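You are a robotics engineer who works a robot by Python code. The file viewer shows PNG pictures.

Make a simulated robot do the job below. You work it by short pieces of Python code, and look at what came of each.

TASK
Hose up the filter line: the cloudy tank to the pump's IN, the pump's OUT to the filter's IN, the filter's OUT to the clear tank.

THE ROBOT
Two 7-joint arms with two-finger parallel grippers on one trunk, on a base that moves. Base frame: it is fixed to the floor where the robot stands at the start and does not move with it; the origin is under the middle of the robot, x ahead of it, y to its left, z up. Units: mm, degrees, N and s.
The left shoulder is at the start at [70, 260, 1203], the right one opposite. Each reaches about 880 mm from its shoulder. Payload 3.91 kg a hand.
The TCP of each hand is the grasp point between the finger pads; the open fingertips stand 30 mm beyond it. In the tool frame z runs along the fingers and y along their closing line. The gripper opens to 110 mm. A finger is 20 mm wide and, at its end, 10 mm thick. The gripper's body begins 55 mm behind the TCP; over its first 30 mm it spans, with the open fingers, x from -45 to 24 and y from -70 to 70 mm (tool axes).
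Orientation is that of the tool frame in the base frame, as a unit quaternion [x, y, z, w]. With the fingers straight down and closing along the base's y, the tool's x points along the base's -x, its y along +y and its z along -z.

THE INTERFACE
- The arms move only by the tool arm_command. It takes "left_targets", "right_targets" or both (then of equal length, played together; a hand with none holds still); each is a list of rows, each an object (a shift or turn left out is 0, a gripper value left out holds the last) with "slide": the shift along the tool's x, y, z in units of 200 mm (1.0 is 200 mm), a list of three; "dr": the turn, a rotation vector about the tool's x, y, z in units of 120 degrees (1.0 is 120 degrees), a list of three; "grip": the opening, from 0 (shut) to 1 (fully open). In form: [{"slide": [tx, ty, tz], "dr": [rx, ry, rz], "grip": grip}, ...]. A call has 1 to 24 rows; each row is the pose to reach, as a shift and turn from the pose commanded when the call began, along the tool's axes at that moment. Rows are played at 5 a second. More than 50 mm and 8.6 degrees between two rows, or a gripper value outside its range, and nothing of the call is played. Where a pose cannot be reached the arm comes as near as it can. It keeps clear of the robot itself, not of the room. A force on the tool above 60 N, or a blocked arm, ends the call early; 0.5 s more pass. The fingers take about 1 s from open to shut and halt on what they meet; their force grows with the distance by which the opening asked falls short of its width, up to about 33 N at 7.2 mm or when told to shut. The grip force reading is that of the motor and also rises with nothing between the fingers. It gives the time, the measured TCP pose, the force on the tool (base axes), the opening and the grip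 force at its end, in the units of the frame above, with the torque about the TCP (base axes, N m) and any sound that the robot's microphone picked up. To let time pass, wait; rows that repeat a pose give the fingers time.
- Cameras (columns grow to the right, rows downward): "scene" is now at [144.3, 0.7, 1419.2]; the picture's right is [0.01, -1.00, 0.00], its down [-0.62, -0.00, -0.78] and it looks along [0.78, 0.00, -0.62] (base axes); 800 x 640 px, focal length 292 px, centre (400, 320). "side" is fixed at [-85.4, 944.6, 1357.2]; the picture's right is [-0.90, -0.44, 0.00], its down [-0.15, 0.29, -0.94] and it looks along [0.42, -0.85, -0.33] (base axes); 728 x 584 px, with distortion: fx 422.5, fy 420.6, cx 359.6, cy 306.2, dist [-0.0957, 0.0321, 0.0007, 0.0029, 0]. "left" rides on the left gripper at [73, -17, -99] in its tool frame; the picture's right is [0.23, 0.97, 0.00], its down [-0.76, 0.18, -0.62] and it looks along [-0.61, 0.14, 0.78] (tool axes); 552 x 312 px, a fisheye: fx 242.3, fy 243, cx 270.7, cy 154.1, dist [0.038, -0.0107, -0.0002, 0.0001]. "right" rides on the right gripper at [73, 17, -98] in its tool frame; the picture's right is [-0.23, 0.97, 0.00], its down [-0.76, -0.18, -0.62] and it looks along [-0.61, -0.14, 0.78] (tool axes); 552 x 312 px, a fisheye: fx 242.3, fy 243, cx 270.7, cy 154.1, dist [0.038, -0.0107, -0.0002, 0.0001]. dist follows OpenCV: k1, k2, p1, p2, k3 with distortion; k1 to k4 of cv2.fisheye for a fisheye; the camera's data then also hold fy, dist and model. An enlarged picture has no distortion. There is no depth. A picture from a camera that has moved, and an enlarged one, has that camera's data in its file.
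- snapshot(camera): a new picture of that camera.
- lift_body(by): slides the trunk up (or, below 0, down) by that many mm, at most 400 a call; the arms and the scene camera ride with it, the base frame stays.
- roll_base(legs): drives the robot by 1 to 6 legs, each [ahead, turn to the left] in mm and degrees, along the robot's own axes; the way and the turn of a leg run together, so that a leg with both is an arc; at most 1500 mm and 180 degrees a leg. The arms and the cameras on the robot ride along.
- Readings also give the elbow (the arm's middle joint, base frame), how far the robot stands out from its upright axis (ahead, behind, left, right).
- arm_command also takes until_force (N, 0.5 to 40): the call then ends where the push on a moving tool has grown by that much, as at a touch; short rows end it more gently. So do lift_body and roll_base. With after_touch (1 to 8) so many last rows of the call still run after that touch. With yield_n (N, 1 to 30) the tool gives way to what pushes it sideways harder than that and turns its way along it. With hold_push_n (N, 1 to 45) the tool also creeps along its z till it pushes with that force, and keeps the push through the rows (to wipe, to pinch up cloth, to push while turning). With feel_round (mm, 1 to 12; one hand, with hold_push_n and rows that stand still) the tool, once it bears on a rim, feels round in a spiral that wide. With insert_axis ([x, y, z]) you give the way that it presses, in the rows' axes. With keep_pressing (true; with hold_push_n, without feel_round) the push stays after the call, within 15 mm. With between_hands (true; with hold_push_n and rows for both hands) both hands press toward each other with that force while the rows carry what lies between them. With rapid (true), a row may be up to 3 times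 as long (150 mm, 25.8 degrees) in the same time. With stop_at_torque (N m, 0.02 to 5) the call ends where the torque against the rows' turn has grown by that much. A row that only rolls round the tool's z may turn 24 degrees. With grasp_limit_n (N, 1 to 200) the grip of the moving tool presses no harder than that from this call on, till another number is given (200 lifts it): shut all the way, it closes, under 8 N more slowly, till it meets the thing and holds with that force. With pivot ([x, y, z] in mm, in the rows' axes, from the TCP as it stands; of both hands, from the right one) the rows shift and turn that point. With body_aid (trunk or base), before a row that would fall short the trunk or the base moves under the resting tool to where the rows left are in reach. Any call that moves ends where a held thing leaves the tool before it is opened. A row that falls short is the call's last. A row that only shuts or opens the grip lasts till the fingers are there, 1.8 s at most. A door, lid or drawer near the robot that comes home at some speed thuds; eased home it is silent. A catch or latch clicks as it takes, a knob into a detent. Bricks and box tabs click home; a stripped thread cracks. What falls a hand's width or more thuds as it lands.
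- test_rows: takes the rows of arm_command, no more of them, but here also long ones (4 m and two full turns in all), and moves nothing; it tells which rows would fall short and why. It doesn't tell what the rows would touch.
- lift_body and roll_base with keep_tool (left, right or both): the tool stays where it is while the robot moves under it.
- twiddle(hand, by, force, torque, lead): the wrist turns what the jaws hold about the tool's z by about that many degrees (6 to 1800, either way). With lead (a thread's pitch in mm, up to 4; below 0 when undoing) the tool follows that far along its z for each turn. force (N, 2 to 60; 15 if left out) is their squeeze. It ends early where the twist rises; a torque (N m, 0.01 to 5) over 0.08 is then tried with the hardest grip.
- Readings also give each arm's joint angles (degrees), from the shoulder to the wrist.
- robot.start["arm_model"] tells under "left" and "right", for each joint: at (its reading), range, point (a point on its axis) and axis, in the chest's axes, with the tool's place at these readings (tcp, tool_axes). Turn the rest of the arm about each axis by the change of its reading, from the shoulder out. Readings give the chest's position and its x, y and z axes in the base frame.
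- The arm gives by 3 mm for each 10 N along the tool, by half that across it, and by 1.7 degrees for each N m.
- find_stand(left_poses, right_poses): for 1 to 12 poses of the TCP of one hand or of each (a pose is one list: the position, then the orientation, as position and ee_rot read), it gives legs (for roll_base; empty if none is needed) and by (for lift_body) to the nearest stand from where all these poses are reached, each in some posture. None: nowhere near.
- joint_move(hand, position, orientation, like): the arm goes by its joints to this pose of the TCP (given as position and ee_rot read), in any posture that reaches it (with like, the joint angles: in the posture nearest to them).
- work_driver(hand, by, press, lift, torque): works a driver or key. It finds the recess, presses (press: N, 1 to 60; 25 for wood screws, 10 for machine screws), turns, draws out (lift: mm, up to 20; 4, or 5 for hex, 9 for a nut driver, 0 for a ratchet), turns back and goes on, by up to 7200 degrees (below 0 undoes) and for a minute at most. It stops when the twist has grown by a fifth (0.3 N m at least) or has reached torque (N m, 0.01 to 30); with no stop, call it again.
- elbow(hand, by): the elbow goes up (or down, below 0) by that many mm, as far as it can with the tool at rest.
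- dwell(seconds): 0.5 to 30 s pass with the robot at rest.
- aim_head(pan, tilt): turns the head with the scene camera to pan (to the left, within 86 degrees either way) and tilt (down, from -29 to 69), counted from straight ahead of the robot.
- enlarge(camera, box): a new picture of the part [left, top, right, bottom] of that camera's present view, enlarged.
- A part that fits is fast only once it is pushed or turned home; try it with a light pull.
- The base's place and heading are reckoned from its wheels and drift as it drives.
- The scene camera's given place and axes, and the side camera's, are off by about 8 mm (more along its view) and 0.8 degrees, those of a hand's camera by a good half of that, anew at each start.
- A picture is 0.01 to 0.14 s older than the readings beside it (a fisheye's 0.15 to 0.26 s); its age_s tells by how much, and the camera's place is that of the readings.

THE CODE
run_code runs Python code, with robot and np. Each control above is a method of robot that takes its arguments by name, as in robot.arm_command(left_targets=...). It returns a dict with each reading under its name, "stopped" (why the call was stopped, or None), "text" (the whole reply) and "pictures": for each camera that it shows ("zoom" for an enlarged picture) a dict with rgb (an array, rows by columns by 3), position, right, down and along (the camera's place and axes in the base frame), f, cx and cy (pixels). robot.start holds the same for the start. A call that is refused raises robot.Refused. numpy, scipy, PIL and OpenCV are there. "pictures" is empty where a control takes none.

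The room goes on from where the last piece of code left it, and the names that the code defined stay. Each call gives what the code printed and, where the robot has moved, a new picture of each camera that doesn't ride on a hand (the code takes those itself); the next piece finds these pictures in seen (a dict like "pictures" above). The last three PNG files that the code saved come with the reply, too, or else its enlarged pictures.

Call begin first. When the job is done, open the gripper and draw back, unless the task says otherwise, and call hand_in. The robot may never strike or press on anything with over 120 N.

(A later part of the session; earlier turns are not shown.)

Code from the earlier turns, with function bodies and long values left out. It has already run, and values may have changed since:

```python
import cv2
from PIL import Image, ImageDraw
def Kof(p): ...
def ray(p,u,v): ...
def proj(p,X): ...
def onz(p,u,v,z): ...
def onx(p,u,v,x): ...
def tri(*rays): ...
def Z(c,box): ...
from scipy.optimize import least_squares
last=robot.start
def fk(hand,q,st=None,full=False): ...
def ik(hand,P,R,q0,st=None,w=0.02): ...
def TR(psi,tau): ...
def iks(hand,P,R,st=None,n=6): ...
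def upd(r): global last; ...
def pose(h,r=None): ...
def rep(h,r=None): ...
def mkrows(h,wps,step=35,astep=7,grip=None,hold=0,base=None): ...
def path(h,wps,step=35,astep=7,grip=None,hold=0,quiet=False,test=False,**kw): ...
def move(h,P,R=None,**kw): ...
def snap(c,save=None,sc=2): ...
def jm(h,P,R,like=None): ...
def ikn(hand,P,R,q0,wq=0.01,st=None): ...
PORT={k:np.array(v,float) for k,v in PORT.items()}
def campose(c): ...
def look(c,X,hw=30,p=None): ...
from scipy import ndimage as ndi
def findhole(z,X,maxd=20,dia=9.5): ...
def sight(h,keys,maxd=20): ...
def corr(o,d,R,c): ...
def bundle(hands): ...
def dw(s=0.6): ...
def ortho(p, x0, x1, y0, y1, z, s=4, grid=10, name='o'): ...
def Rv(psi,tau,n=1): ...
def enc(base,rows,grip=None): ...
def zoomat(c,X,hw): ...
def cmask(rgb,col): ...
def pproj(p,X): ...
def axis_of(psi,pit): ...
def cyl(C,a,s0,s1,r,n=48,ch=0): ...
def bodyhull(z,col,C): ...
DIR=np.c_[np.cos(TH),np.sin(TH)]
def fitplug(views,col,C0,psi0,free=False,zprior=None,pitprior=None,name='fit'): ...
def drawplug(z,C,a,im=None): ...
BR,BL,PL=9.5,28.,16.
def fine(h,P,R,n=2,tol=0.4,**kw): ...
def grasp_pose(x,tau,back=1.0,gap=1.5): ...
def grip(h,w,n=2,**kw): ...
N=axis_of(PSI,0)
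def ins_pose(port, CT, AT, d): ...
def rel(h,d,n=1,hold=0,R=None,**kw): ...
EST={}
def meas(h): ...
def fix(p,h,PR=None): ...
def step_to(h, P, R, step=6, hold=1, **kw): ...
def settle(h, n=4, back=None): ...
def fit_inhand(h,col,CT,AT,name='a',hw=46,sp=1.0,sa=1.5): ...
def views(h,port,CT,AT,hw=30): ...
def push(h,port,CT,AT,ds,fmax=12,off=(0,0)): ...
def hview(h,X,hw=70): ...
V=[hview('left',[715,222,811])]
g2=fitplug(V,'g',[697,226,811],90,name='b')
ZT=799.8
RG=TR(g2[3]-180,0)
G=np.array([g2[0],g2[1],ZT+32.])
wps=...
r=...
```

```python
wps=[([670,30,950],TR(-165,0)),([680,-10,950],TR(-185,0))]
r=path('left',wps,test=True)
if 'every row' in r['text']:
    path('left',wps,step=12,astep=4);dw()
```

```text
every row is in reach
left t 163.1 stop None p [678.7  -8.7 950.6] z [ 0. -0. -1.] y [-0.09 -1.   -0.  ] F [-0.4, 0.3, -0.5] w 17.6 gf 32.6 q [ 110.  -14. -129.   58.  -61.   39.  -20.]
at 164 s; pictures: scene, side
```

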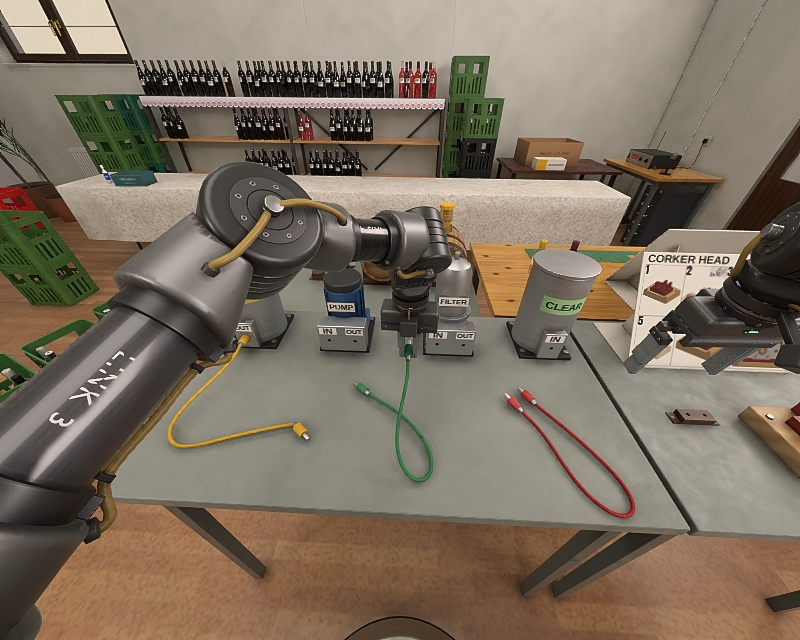

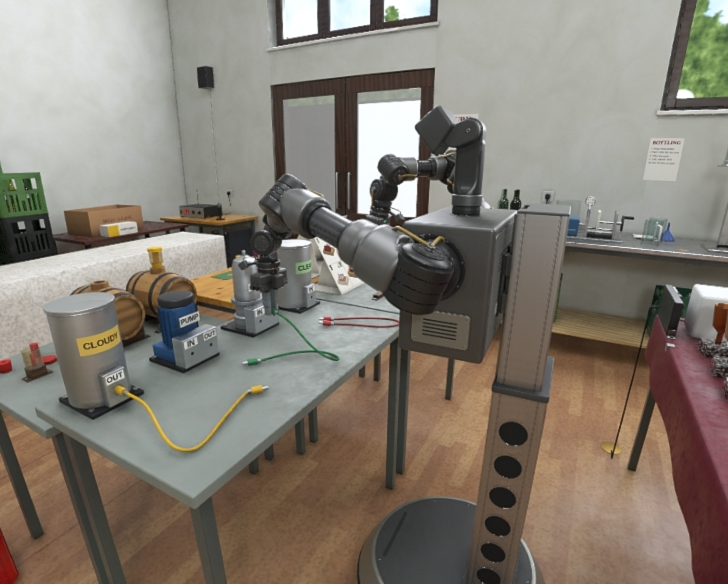

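```python
wps=[([660,-25,1020],TR(-190,0)),([650,-30,1080],TR(-195,0))]
r=path('left',wps,test=True)
if 'every row' in r['text']:
    path('left',wps,step=12,astep=4);dw()
```

```text
every row is in reach
left t 166.7 stop None p [ 650.5  -31.8 1082.3] z [-0.  0. -1.] y [-0.26 -0.97 -0.  ] F [-0.3, -0.3, -0.4] w 17.6 gf 32.8 q [ 125.  -16. -129.   59.  -65.   54.  -30.]
at 167 s; pictures: scene, side
```

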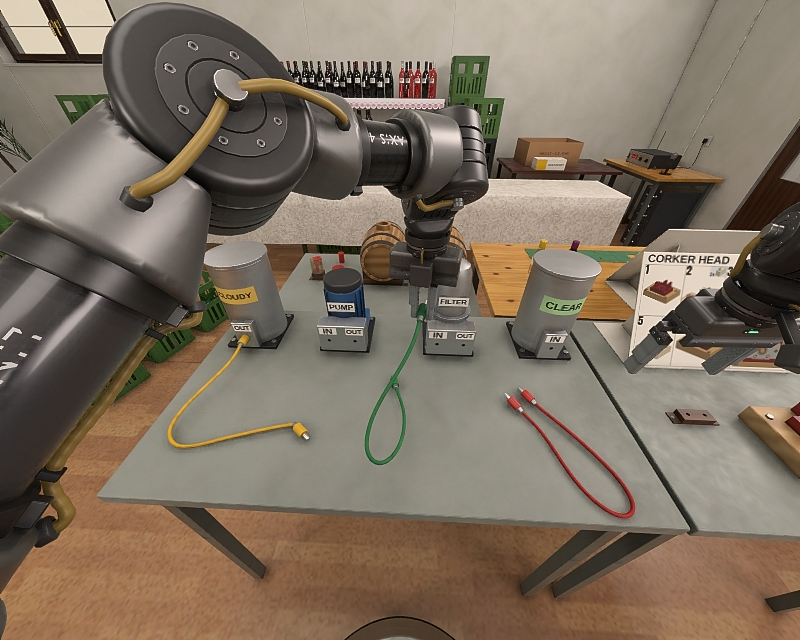

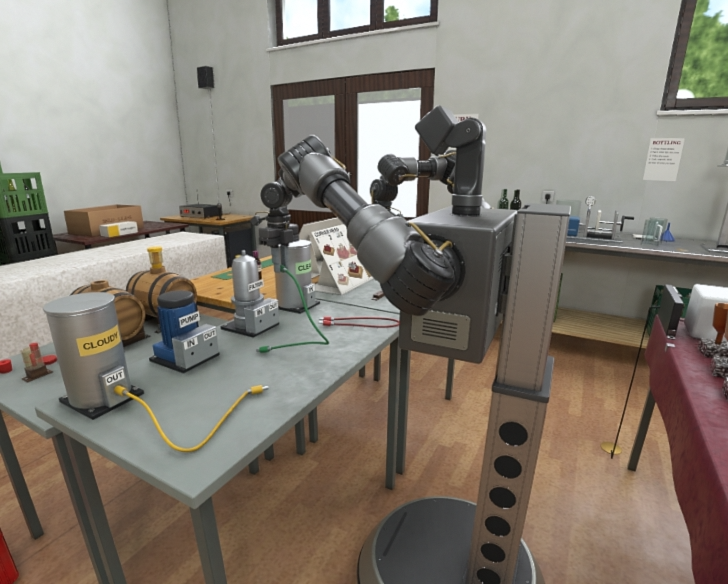

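```python
wps=[([670,0,980],TR(-180,0)),([695,90,900],TR(-180,0)),([700,100,845],TR(-183,0))]
r=path('left',wps,test=True)
if 'every row' in r['text']:
    path('left',wps,step=12,astep=4);dw()
    P,R=meas('left');r=move('left',[P[0],P[1],832],R,step=3,until_force=4)
    grip('left',30,2);move('left',[P[0],P[1],900],R,step=12);dw();snap('left','L')
```

```text
every row is in reach
left t 173.4 stop None p [701.9 100.3 844. ] z [ 0. -0. -1.] y [-0.05 -1.    0.  ] F [-0.5, -0.9, -0.7] w 17.6 gf 33.1 q [  99.   -0. -129.   62.  -58.   25.  -26.]
left t 175.5 stop None p [699.1 101.6 831.7] z [ 0. -0. -1.] y [-0.05 -1.    0.  ] F [0.9, 0.3, 0.5] w 17.6 gf 32.6 q [  97.   -0. -130.   61.  -57.   24.  -26.]
left t 176.5 stop None p [699.4 100.4 830.9] z [ 0. -0. -1.] y [-0.05 -1.    0.  ] F [-0.8, 0.1, -0.9] w 30.2 gf 0.1 q [  97.   -0. -130.   61.  -57.   24.  -26.]
left t 178.1 stop None p [701.1  99.8 901.5] z [ 0. -0. -1.] y [-0.05 -1.    0.  ] F [0.2, -0.1, -0.6] w 30.2 gf 0.1 q [ 104.    1. -127.   65.  -62.   28.  -27.]
at 179 s; pictures: scene, side, L.png
```

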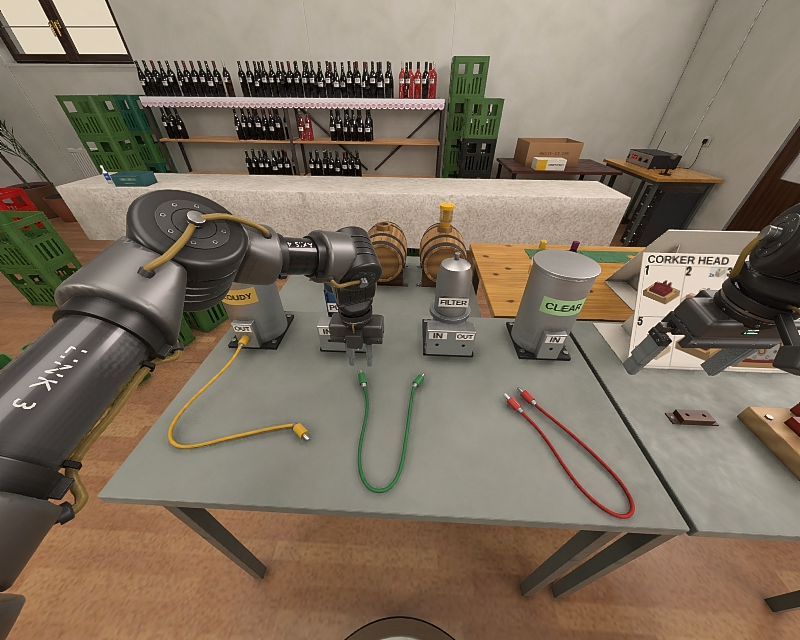

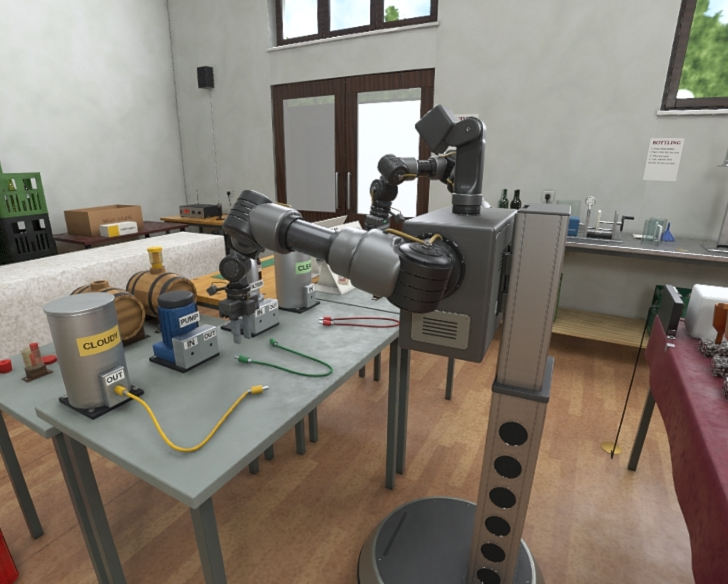

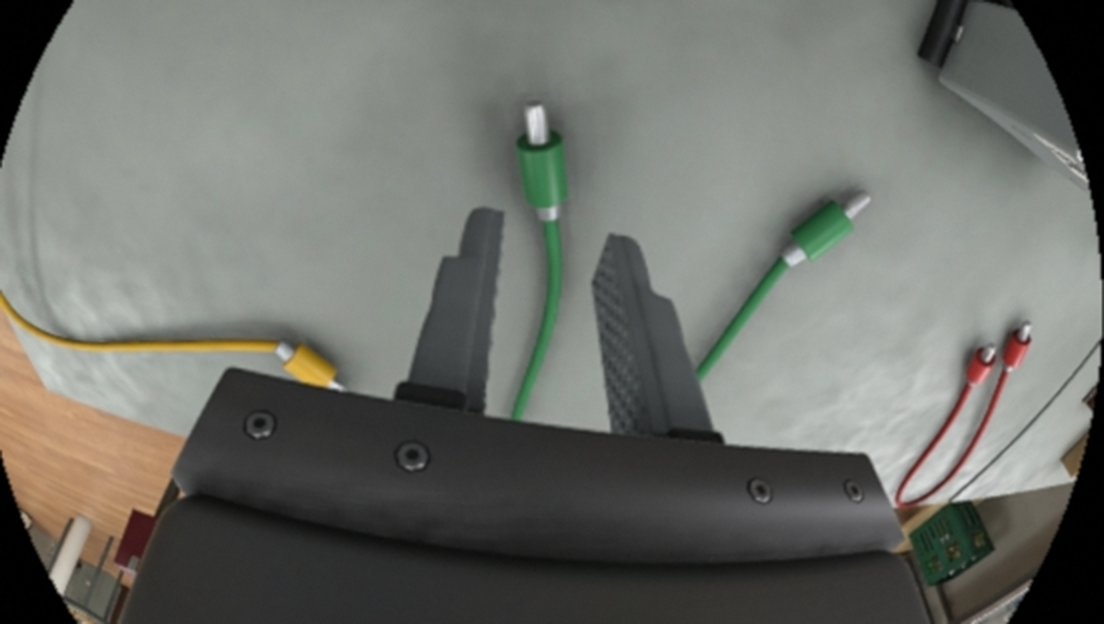

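```python
X=onz(seen['scene'],301,432,800);print(X)
X=np.array([X[0],X[1],810])
path('left',[([620,180,920],TR(-150,10)),(X+[10,12,85],TR(-130,20))],grip=60)
V=[hview('left',X)]
move('left',X+[-5,10,80],TR(-50,20))
V.append(hview('left',X))
y1=fitplug(V,'y',X,-130,name='a')
```

```text
[554.41 216.13 800.  ]
left t 181.1 stop None p [564.7 229.7 894. ] z [-0.22 -0.26 -0.94] y [ 0.76 -0.65  0.01] F [-0.1, -0.8, -0.5] w 59.4 gf 0.0 q [  99.   37. -110.  100.  -67.   24.   23.]
left t 184.6 stop None p [550.3 225.4 890.5] z [ 0.22 -0.26 -0.94] y [ 0.77  0.64 -0.  ] F [-0.6, -0.2, 0.1] w 59.4 gf 0.2 q [  96.   47. -102.  124.  -63.  -10.  115.]
plug [ 561.38  221.46  809.37 -130.92    0.98] med res 0.28387044251210997
at 185 s; pictures: scene, side, a.png
```

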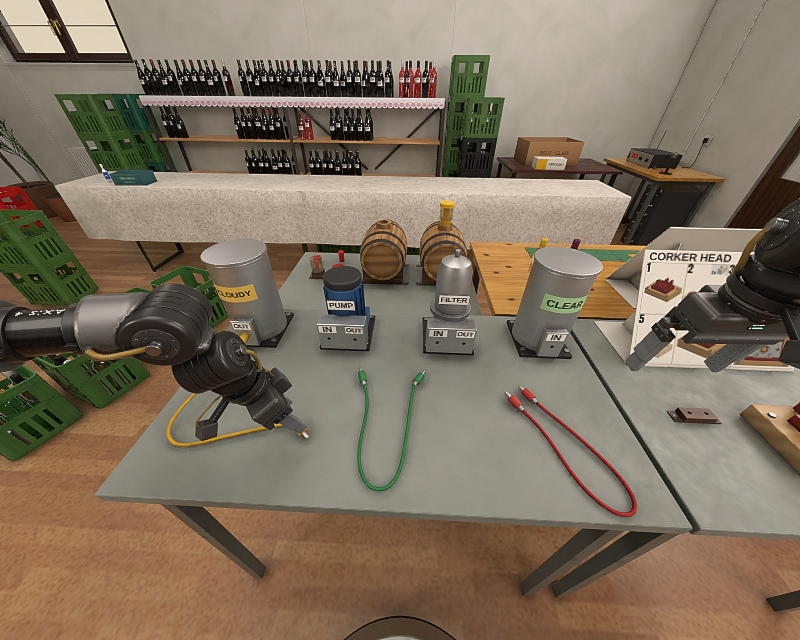

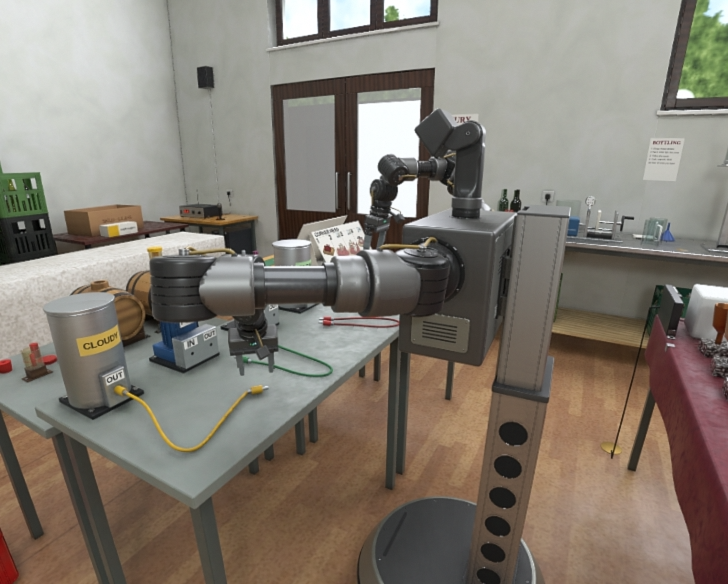

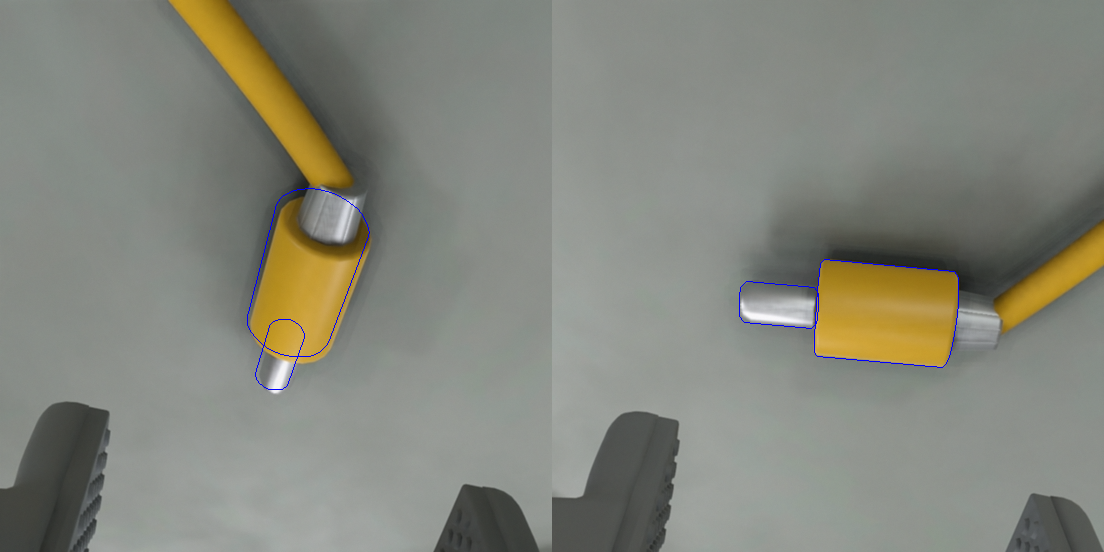

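```python
def pick(h,x,tau,col,w=30,back=1.5):
    G,RG=grasp_pose(x,tau,back=back,gap=1.3);print('G',G)
    EST.pop(h,None)
    wps=[(G+[0,0,50],RG),(G+[0,0,27],RG),(G,RG)]
    r=path(h,wps,test=True)
    if 'every row' not in r['text']: return None
    path(h,wps[:2],grip=w,hold=2);settle(h,2,np.array([0,0,1.]))
    step_to(h,G+[0,0,24],RG);dw(.6)
    z=fix(look(h,x[:3],60),h)
    x2=fitplug([z],col,x[:3],x[3],zprior=x[2],pitprior=x[4],name='b')
    if np.linalg.norm(x2[:3]-x[:3])<4: x=np.r_[x2[:3],(x[3]+x2[3])/2,x[4]]
    G,RG=grasp_pose(x,tau,back=back,gap=1.3)
    step_to(h,G+[0,0,22],RG);r=step_to(h,G,RG,step=4,until_force=5);rep(h)
    if r['stopped']: return None
    grip(h,0,3);dw()
    CT=RG.T@(x[:3]-G);AT=RG.T@axis_of(x[3],x[4])
    return fit_inhand(h,col,CT,AT)
res=pick('left',y1,33,'y')
```

```text
G [571.53 233.17 830.91]
every row is in reach
left t 188.6 stop None p [571.1 233.3 858.1] z [-0.35 -0.42 -0.84] y [ 0.76 -0.65  0.  ] F [-0.9, -0.6, 0.6] w 30.6 gf 0.1 q [  95.   37. -113.   88.  -62.   37.   14.]
est [570.93 234.54 857.82] sd [0.2  0.8  0.19]
plug [ 560.48  219.71  809.36 -130.27    0.84] med res 0.2775183466541179
left t 194.9 stop None p [570.9 230.5 830. ] z [-0.36 -0.41 -0.84] y [ 0.76 -0.66  0.  ] F [-0.4, -0.3, 1.6] w 30.7 gf 0.1 q [  92.   35. -114.   86.  -61.   36.   12.]
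left t 196.0 stop None p [571.1 230.5 830. ] z [-0.35 -0.41 -0.84] y [ 0.76 -0.65  0.  ] F [-0.2, 1.2, 0.2] w 17.4 gf 32.8 q [  92.   35. -114.   86.  -61.   36.   12.]
in hand [ 42.08 -16.33 -42.09  30.62] prior [-1.26 -0.   26.51] 32.0 cost 3731.1
at 197 s; pictures: scene, side, b.png, a.png
```

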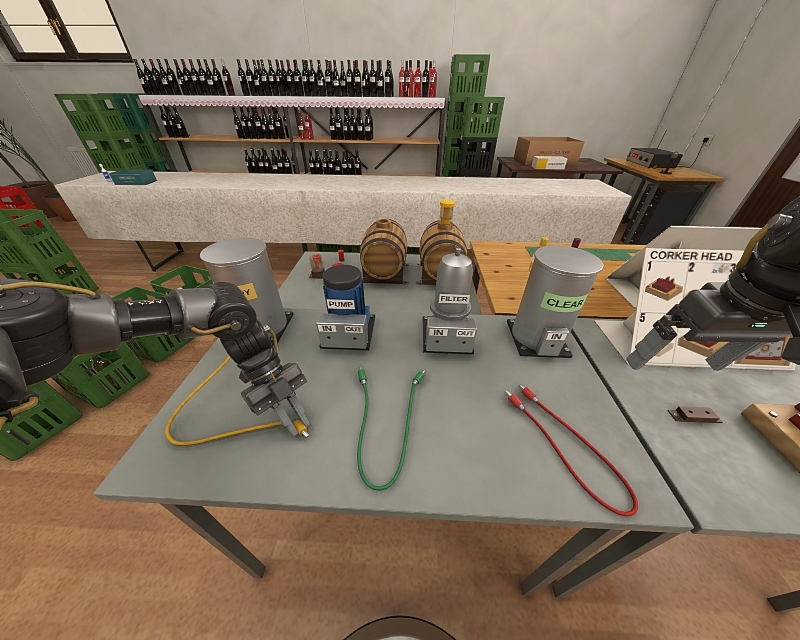

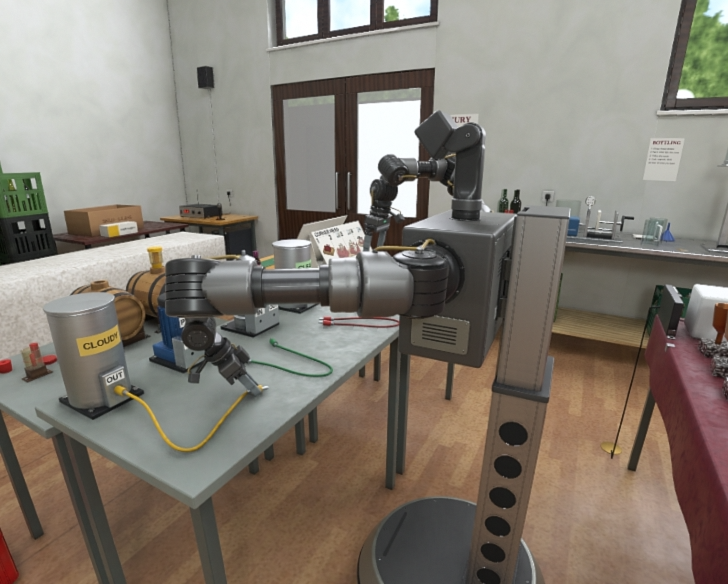

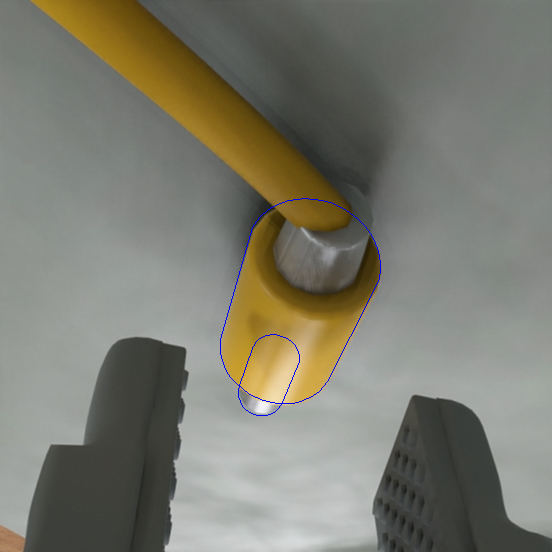

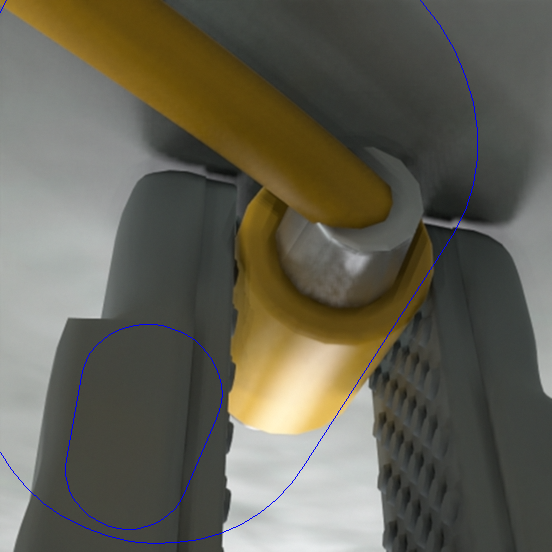

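```python
t=np.radians(32.0);CT=np.array([-1.26,0,26.5]);AT=np.array([-np.cos(t),0,np.sin(t)])
def fit_inhand(h,col,CT,AT,name='a',hw=46,sp=1.0,sa=1.5):
    P,R=EST[h];C=P+R@CT
    z=fix(look(h,C,hw),h)
    m=ndi.binary_opening(cmask(z['rgb'],col),iterations=2)
    A=R@AT;s=z['f']/((C-z['position'])@z['along'])
    def reg(a,b,r):
        pred=np.zeros(m.shape,np.uint8);cv2.fillConvexPoly(pred,cv2.convexHull(np.round(pproj(z,cyl(C,A,a,b,r))).astype(np.int32)),1);return pred>0
    lab,n=ndi.label(m&reg(-18,19,13));pr=reg(-5,14,8);cnt=[((lab==i)&pr).sum() for i in range(1,n+1)];mm=lab==(1+int(np.argmax(cnt)))
    ys,xs=np.nonzero(mm);hull=cv2.convexHull(np.c_[xs,ys].astype(np.float32))[:,0]
    sup=(hull@DIR.T).max(0)
    pts=hull[(hull@DIR.T).argmax(0)].astype(int);inner=ndi.binary_erosion(reg(-18,19,13),iterations=3);ok=inner[pts[:,1],pts[:,0]]
    th0=np.degrees(np.arctan2(AT[2],-AT[0]))
    def mk(x):
        t=np.radians(x[3]);return np.array(x[:3]),np.array([-np.cos(t),0,np.sin(t)])
    def f(x):
        ct,at=mk(x);d=(((pproj(z,cyl(P+R@ct,R@at,-BL/2,BL/2,BR,ch=.7))@DIR.T).max(0)-sup-.5)/s)[ok]
        d=np.sign(d)*np.sqrt(np.log1p((d/.12)**2))*np.where(d>0,1,2)
        return np.r_[d,(x[0]-CT[0])/sp,x[1]/1.0,(x[2]-CT[2])/sp,(x[3]-th0)/sa]
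    best=None
    for dz in(0,-1.5,1.5):
        r=least_squares(f,[CT[0]+dz,0.5,CT[2]+dz,th0])
        if best is None or r.cost<best.cost: best=r
    ct,at=mk(best.x);print('in hand',best.x,'prior',CT,round(th0,1),'cost',round(best.cost,1),'dirs',ok.sum())
    Image.fromarray(drawplug(z,P+R@ct,R@at)).save(name+'.png')
    return ct,at
P,R=EST.pop('left');Pi,Ri=ins_pose('PI',CT,AT,-22)
wps=[(P+[0,0,40],R),([610,220,910],TR(-85,28)),([680,210,905],TR(-35,30)),(Pi+[-15,0,10],Ri),(Pi,Ri)]
r=path('left',wps,test=True)
if 'every row' in r['text']:
    path('left',wps,step=15,astep=4);settle('left',4,-N)
    CT1,AT1=fit_inhand('left','y',CT,AT)
    step_to('left',*ins_pose('PI',CT1,AT1,-12));dw();views('left','PI',CT1,AT1)
```

```text
every row is in reach
left t 205.2 stop None p [734.7 205.6 872.1] z [ 0.53 -0.02 -0.85] y [0.03 1.   0.  ] F [0.1, 0.1, -0.1] w 17.4 gf 33.1 q [ 87.  29. -97.  89. -63. -29. 143.]
est [734.96 205.42 871.58] sd [0.35 0.24 0.39]
in hand [-0.08  0.99 24.45 33.72] prior [-1.26  0.   26.5 ] 32.0 cost 38.6 dirs 47
tip depth -12.0 lateral -0.0 up 0.0
at 212 s; pictures: scene, side, a.png, v.png
```

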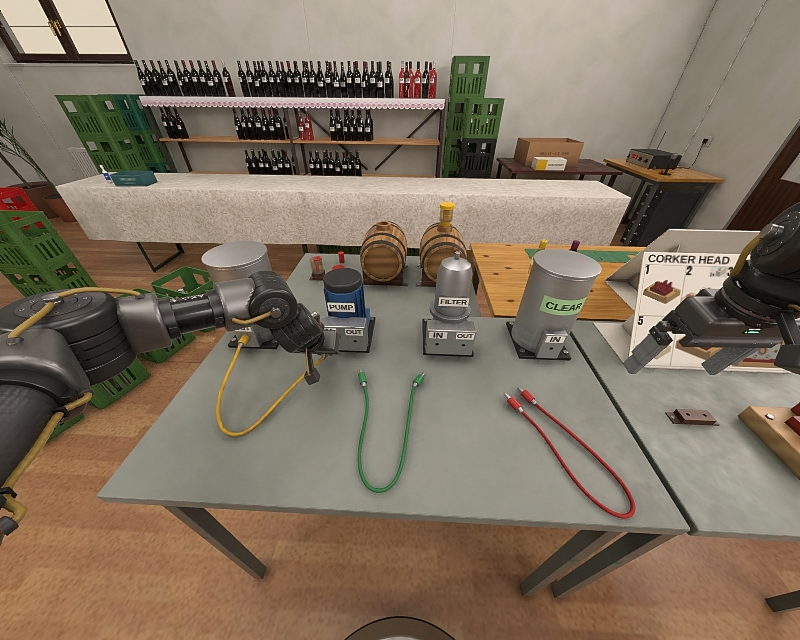

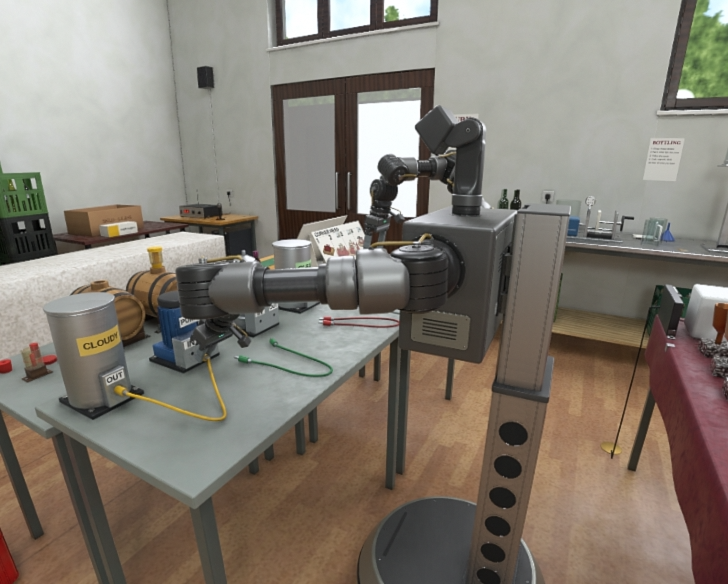

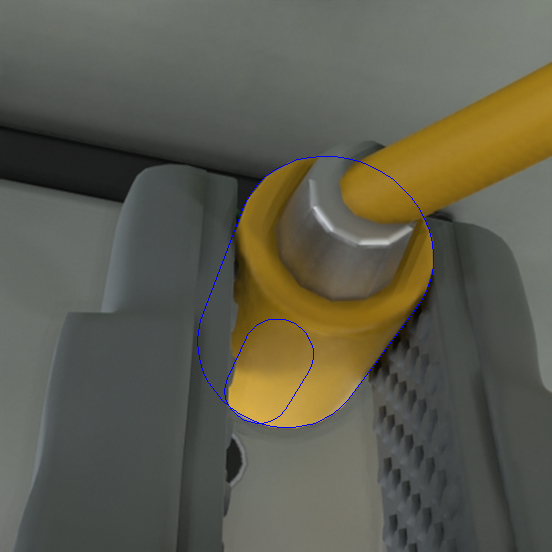

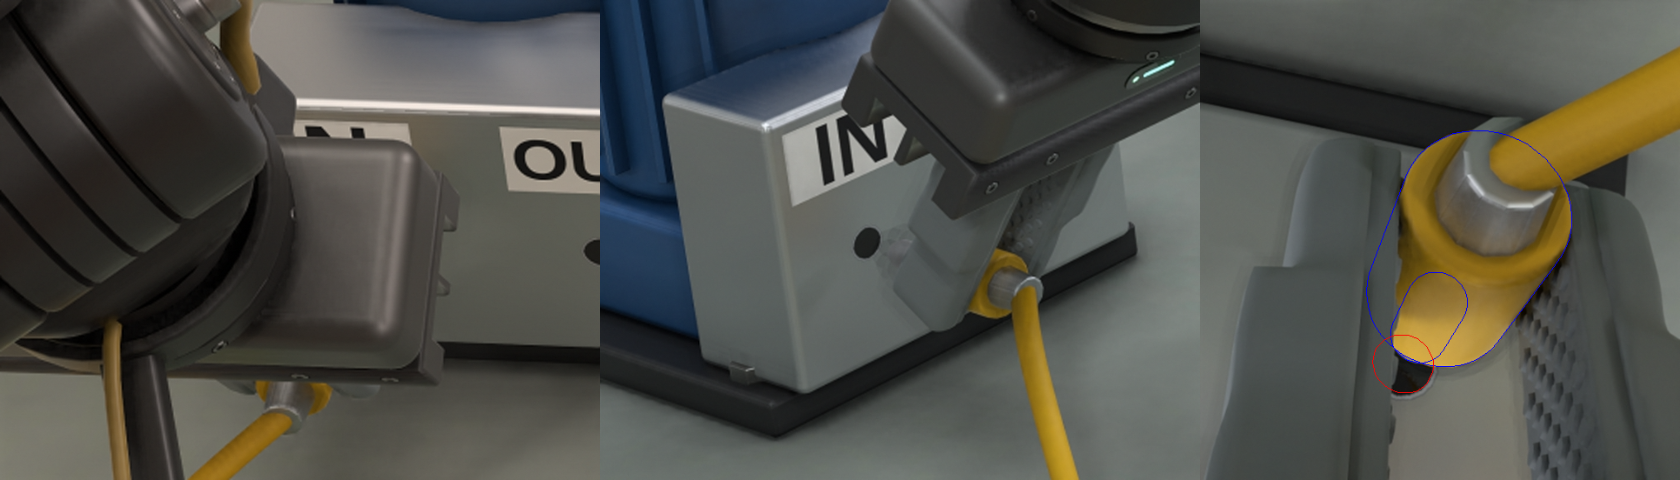

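```python
def insert(h,port,CT,AT,off=(-0.3,-0.3)):
    r=push(h,port,CT,AT,[-3,0,2,4,6,8,10,12],fmax=9,off=off)
    p,rr=meas(h);d=(p+rr@(CT+30*AT)-PORT[port])@N
    if d<7.5: print('not in');return False
    r=push(h,port,CT,AT,[14,16,17.5,19,20.5,22,23.5,25,26.5],fmax=17,off=off)
    return True
insert('left','PI',CT1,AT1)
views('left','PI',CT1,AT1)
```

```text
cmd -3.0 meas d -2.7 lat -1.1 up 0.6  F ax -0.1 lat 0.4 z -0.7 [-0.02, 0.0, 0.03] 17.4 None []
cmd 0.0 meas d -0.1 lat -0.7 up 1.0  F ax -0.4 lat 0.2 z -0.8 [-0.02, 0.01, -0.01] 17.4 None []
cmd 2.0 meas d 2.3 lat -1.1 up 0.3  F ax -0.4 lat 0.1 z -0.2 [0.02, -0.01, -0.01] 17.4 None []
cmd 4.0 meas d 3.1 lat 0.5 up 0.2  F ax -1.1 lat 0.1 z -1.6 [-0.02, 0.06, 0.04] 17.4 None []
cmd 6.0 meas d 5.4 lat -0.1 up -1.0  F ax -3.2 lat -0.0 z -2.4 [0.03, 0.13, -0.02] 17.4 None []
cmd 8.0 meas d 6.4 lat -0.6 up -1.1  F ax -5.1 lat 0.2 z -1.7 [-0.01, 0.17, 0.04] 17.4 None []
cmd 10.0 meas d 10.0 lat -0.3 up 0.1  F ax -3.4 lat 0.2 z -2.2 [0.01, 0.18, 0.02] 17.4 None []
cmd 12.0 meas d 10.7 lat -1.2 up -0.2  F ax -5.3 lat 0.3 z -2.4 [0.02, 0.23, -0.01] 17.4 None []
cmd 14.0 meas d 10.9 lat -0.3 up -0.7  F ax -7.4 lat 1.1 z -1.6 [0.05, 0.23, 0.04] 17.4 None []
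cmd 16.0 meas d 11.5 lat -0.6 up 0.2  F ax -10.3 lat 0.4 z -1.7 [-0.01, 0.28, 0.0] 17.4 None []
cmd 17.5 meas d 12.4 lat -1.0 up 0.5  F ax -11.6 lat 0.4 z -0.8 [-0.01, 0.25, -0.02] 17.4 None []
cmd 19.0 meas d 15.5 lat -1.3 up -0.1  F ax -12.0 lat 0.3 z -1.8 [0.03, 0.28, -0.04] 17.4 None []
cmd 20.5 meas d 16.0 lat -0.1 up -0.6  F ax -10.2 lat -0.2 z -2.3 [0.0, 0.31, -0.01] 17.4 None ['heard: snap']
cmd 22.0 meas d 16.6 lat -0.8 up -0.3  F ax -12.9 lat -0.1 z -1.9 [0.02, 0.32, -0.02] 17.4 None []
cmd 23.5 meas d 16.6 lat -0.7 up -0.3  F ax -16.8 lat -0.2 z -1.7 [-0.01, 0.33, -0.01] 17.4 None []
cmd 25.0 meas d 16.7 lat -0.8 up -0.3  F ax -19.2 lat 0.5 z -0.3 [0.02, 0.37, 0.03] 17.4 None []
tip depth 25.0 lateral -0.3 up -0.3
at 228 s; pictures: scene, side, v.png
```

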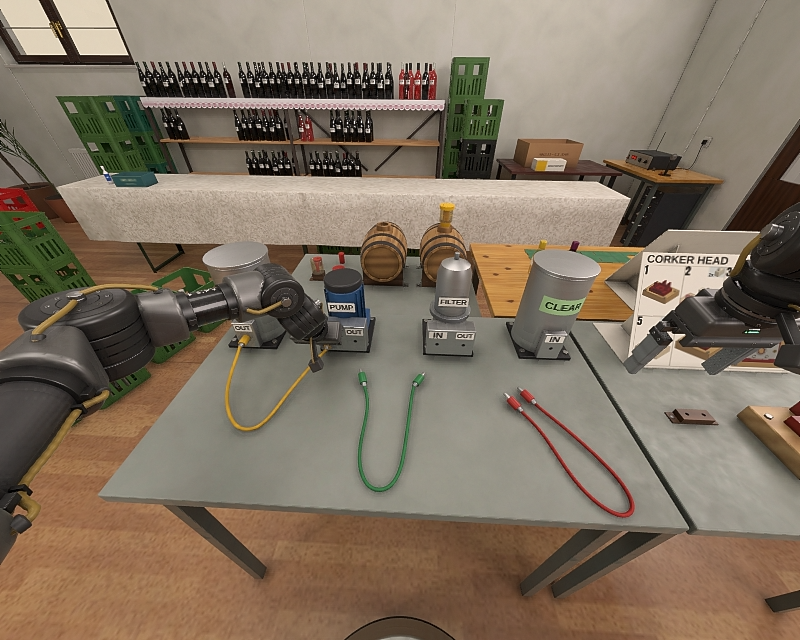

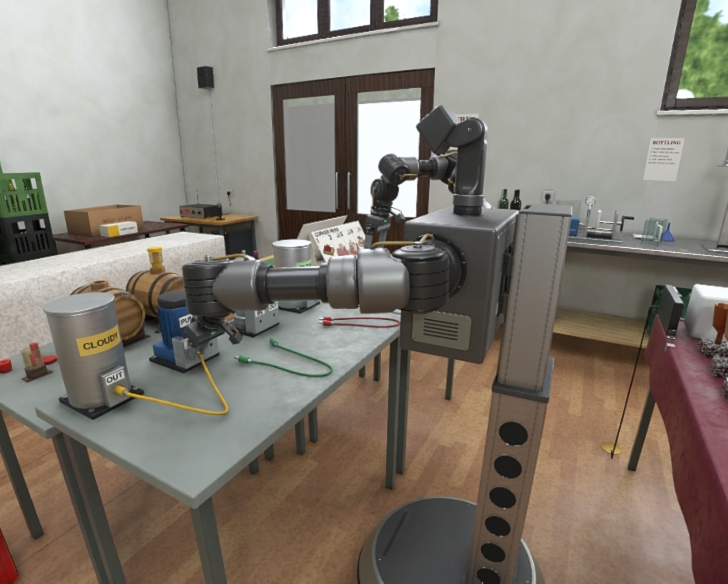

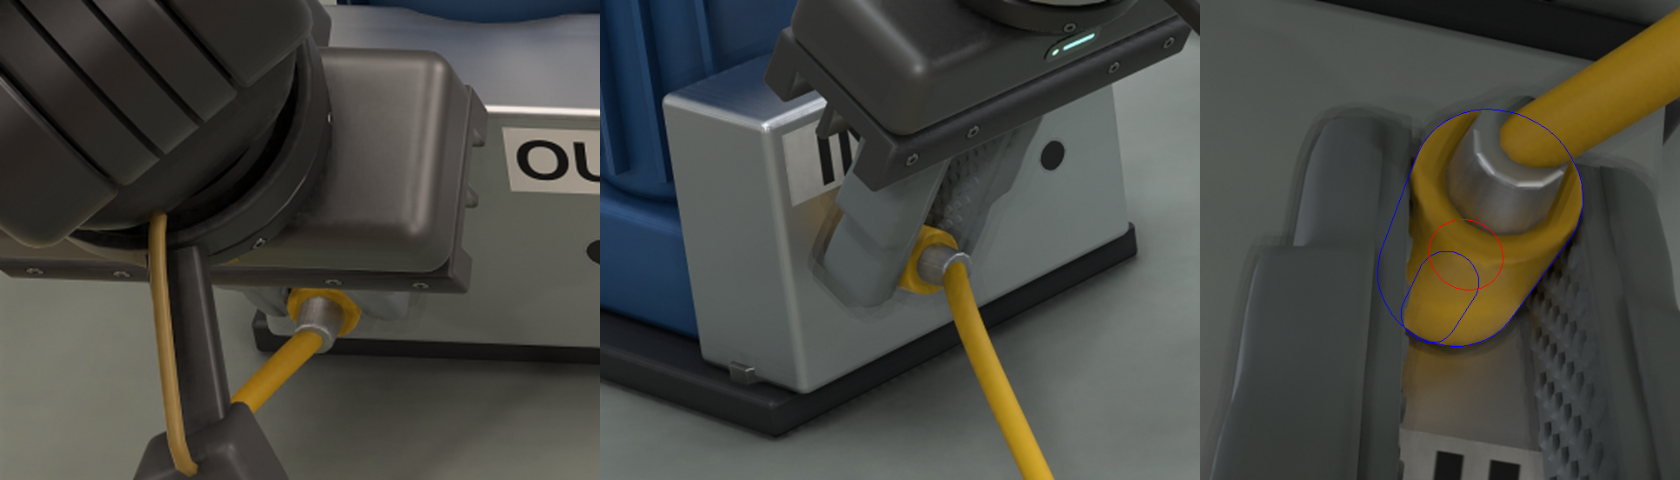

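```python
def release(h,port,CT,AT,d0,off=(-0.3,-0.5)):
    push(h,port,CT,AT,[d0+3,d0,d0-1.2,d0-2.2,d0],fmax=20,off=off)
    grip(h,32,2)
    P,R=EST.pop(h)
    move(h,P-R[:,2]*45-N*8,R,step=10)
release('left','PI',CT1,AT1,16.6)
X=np.array([700,100,810.])
move('left',[700,110,895],TR(0,20),grip=60)
V=[hview('left',X)]
move('left',X+[0,15,90],TR(-75,15))
V.append(hview('left',X))
g2=fitplug(V,'g',X,5,name='a')
z=zoomat('side',PORT['PI'],30);Image.fromarray(z['rgb']).save('b.png')
```

```text
cmd 19.6 meas d 16.2 lat -0.9 up 0.3  F ax -8.1 lat 0.3 z -0.1 [0.03, 0.3, 0.0] 17.4 None []
cmd 16.6 meas d 16.3 lat -0.1 up 0.3  F ax -0.9 lat 0.6 z -0.2 [0.01, 0.09, -0.02] 17.4 None []
cmd 15.4 meas d 16.3 lat -0.1 up 0.3  F ax 2.3 lat -0.1 z -1.3 [-0.01, 0.07, 0.01] 17.4 None []
cmd 14.4 meas d 16.6 lat -0.6 up -0.6  F ax 4.5 lat 0.3 z -1.6 [0.03, 0.02, -0.01] 17.4 None []
cmd 16.6 meas d 17.0 lat -0.8 up -0.0  F ax 0.5 lat -0.5 z -1.8 [0.01, 0.06, -0.01] 17.4 None []
left t 234.3 stop None p [775.  201.5 871.2] z [ 0.55 -0.02 -0.83] y [ 0.03  1.   -0.  ] F [0.2, -0.1, 0.9] w 32.6 gf 0.0 q [ 86.  26. -96.  79. -58. -28. 135.]
left t 235.7 stop None p [742.2 203.7 907.3] z [ 0.55 -0.02 -0.83] y [ 0.03  1.   -0.  ] F [0.0, -0.6, -0.6] w 32.6 gf 0.0 q [ 89.  29. -94.  90. -67. -29. 144.]
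left t 236.8 stop None p [698.1 109.  895.3] z [ 0.35 -0.   -0.94] y [ 0.  1. -0.] F [0.0, 0.2, 0.0] w 59.3 gf 0.0 q [  95.   14. -101.   85.  -74.  -14.  160.]
left t 240.2 stop None p [702.3 116.1 899.8] z [ 0.06 -0.25 -0.97] y [ 0.97  0.26 -0.  ] F [-0.3, -0.5, -0.2] w 59.3 gf 0.0 q [  98.   16. -108.   74.  -62.   16.   76.]
plug [703.95 104.3  811.53  16.52   9.65] med res 0.12733636343484273
at 241 s; pictures: scene, side, a.png, b.png
```

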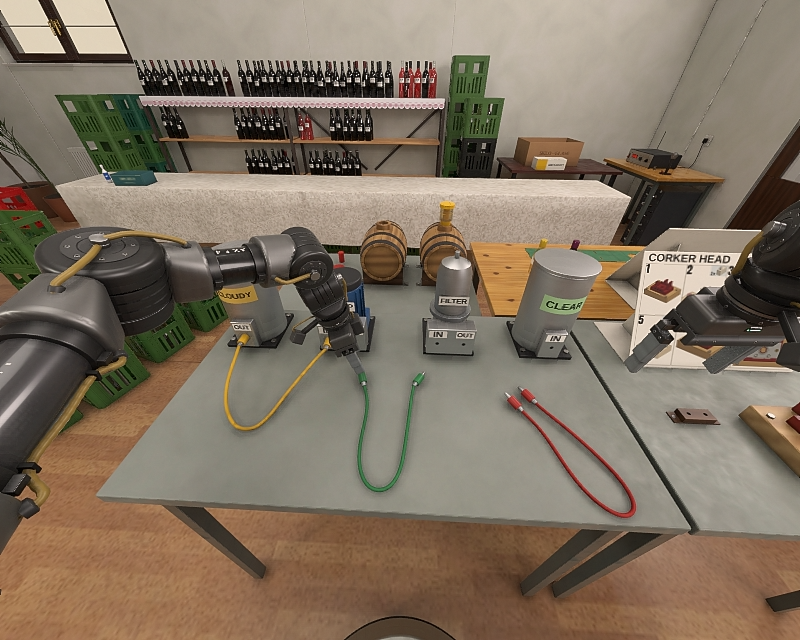

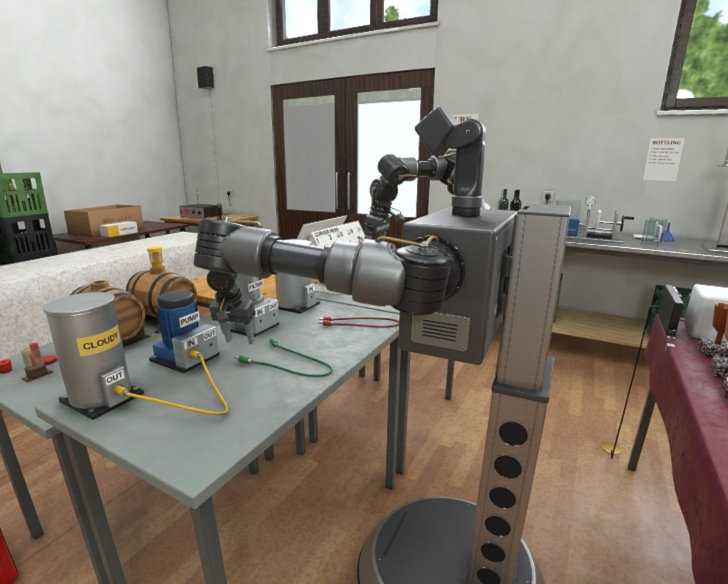

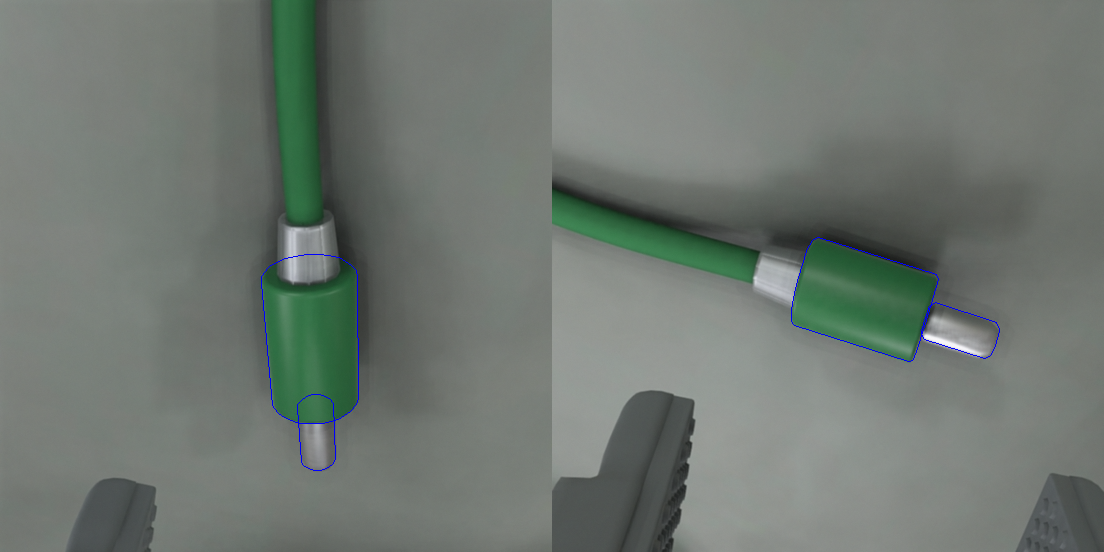

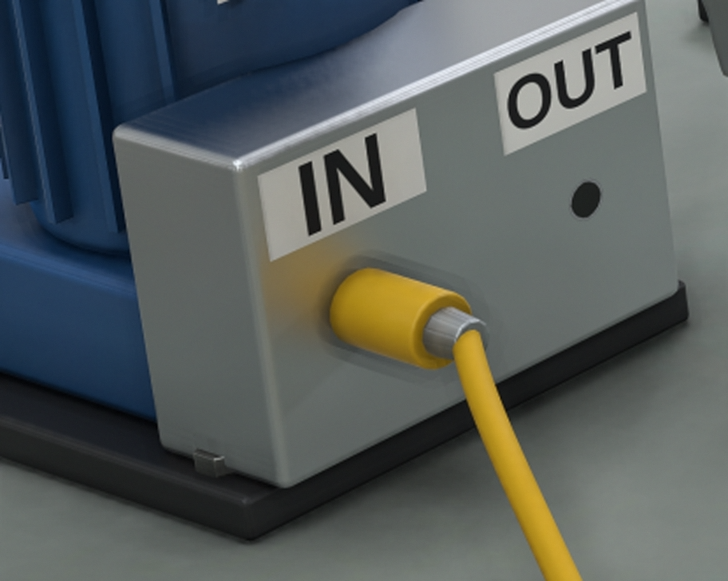

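```python
move('left',[685,105,895],TR(-5,30))
res=pick('left',g2,40,'g')
```

```text
left t 243.6 stop None p [684.8 105.1 894.9] z [ 0.5  -0.05 -0.86] y [ 0.09  1.   -0.  ] F [0.3, -0.4, 0.3] w 59.3 gf 0.1 q [  93.   17. -100.   97.  -71.  -27.  162.]
G [687.89  99.54 829.71]
left hand would fall short: row 3, 4, 5, 6 (row 3: joint 5, 7 at its end (1 is at the shoulder); short by 5.0 mm and 7.0 degrees; another posture of the arm reaches the last pose; with body_aid the robot looks for a place from which the rows are in reach)
at 244 s; pictures: scene, side
```

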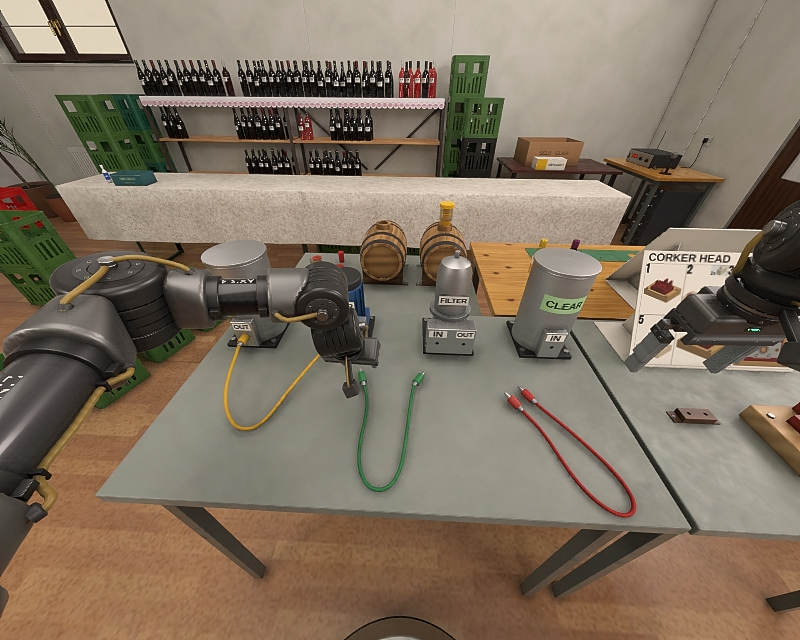

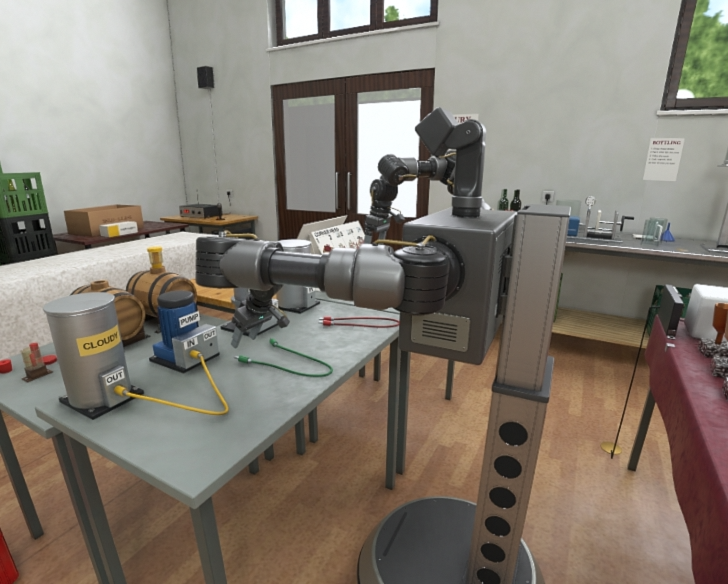

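```python
G,RG=grasp_pose(g2,40,1.5,1.3)
t=np.radians(31.);Pi,Ri=ins_pose('PO',np.array([-1,0,24.]),np.array([-np.cos(t),0,np.sin(t)]),25)
def stz(dz): return {'chest axes':np.eye(3),'chest position':np.array(last['chest position'])+[0,0,dz]}
for dz in(0,80,160):
    st=stz(dz)
    for q0 in([85,15,-95,95,-71,-40,165],[65,15,-60,95,-65,-65,120],[45,5,-30,95,-45,-90,80]):
        q,e,m=ikn('left',G,RG,q0,0.02,st);q2,e2,m2=ikn('left',Pi,Ri,q,0.02,st)
        print(dz,q.round(),round(e,1),round(m),'elbow',fk('left',q,st,True)[2][3].round(),'|',q2.round(),round(e2,1),round(m2))
```

```text
0 [ 72.  11. -84.  83. -84. -57. 172.] 20.2 0 elbow [ 500.  299. 1048.] | [ 81.  16. -83.  68. -68. -33. 132.] 0.0 16
0 [ 38.   2. -31.  92. -59. -99. 102.] 0.0 16 elbow [392. 260. 877.] | [ 52.   1. -14.  67. -71. -83.  81.] 0.0 13
0 [ 37.   5. -37.  94. -40. -98.  89.] 0.0 17 elbow [389. 278. 875.] | [ 48.  -2.  -9.  71. -58. -88.  65.] 0.0 21
80 [ 70.   8. -97.  78. -71. -57. 172.] 0.0 0 elbow [ 495.  285. 1110.] | [ 79.  14. -98.  64. -53. -28. 132.] 0.0 31
80 [ 48.  11. -59.  81. -59. -81. 128.] 0.0 25 elbow [428. 307. 998.] | [ 60.  13. -55.  62. -60. -53. 102.] 0.0 24
80 [ 41.  12. -56.  86. -29. -85.  97.] 0.0 30 elbow [398. 314. 968.] | [ 52.   9. -37.  64. -55. -65.  84.] 0.0 29
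160 [  66.    6. -106.   68.  -51.  -55.  160.] 0.0 12 elbow [ 481.  272. 1155.] | [  74.    9. -108.   54.  -41.  -23.  130.] 0.0 32
160 [ 52.  12. -82.  71. -37. -68. 127.] 0.0 35 elbow [ 439.  307. 1091.] | [ 63.  12. -78.  53. -44. -38. 106.] 0.0 35
160 [ 42.  12. -71.  74. -13. -73.  95.] 0.0 35 elbow [ 399.  312. 1049.] | [ 53.  10. -55.  54. -40. -51.  84.] 0.0 33
at 244 s; pictures: none, as the robot has not moved
```

```python
upd(robot.lift_body(by=140));print(last['chest position'],last['left_position'])
Pj=np.array([665,100,960.]);Rj=TR(8,38)
q,e,m=ikn('left',Pj,Rj,[55,12,-60,95,-55,-75,125],0.03);print(q,e,m,fk('left',q,None,True)[2][3])
if e<1:
    jm('left',Pj,Rj,q);print(last['left_elbow'])
    res=pick('left',g2,40,'g');print(last['left_elbow'],last['chest position'])
```

```text
[70.0, 0.6, 1295.5] [685.1, 104.2, 1034.5]
[ 31.11   0.34 -22.78  98.38 -59.41 -97.87  88.33] 0.04805563798521668 17.125116185715953 [359.73 250.95 986.24]
left t 248.8 stop None p [664.8 100.7 959.3] z [ 0.61  0.08 -0.79] y [-0.14  0.99 -0.  ] F [-0.1, -0.4, -0.6] w 59.3 gf 0.1 q [ 31.   2. -24.  98. -56. -97.  87.]
[360.2, 257.2, 990.3]
G [687.89  99.54 829.71]
every row is in reach
left t 250.5 stop None p [689.5  99.3 856.7] z [ 0.62  0.18 -0.76] y [-0.28  0.96 -0.  ] F [0.0, 0.0, 0.6] w 30.4 gf 0.0 q [ 45.  13. -65.  80. -34. -79. 110.]
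est [689.13  99.26 857.4 ] sd [0.24 0.18 0.58]
plug [704.93 105.42 811.55  16.99  10.35] med res 0.08734759280017919
left t 256.5 stop None p [688.2 100.5 829.8] z [ 0.62  0.18 -0.76] y [-0.28  0.96 -0.  ] F [0.3, -0.2, -0.1] w 30.4 gf 0.0 q [ 46.  13. -72.  77. -29. -75. 111.]
left t 257.7 stop None p [688.3 100.2 829.8] z [ 0.62  0.19 -0.76] y [-0.29  0.96  0.  ] F [-0.2, -0.5, 0.1] w 17.4 gf 33.2 q [ 46.  13. -71.  77. -29. -75. 111.]
in hand [-0.65  1.01 22.74 28.67] prior [-1.15  0.   24.67] 30.3 cost 73.3 dirs 72
[416.6, 316.5, 1046.1] [70.3, 0.0, 1299.8]
at 258 s; pictures: scene, side, b.png, a.png
```

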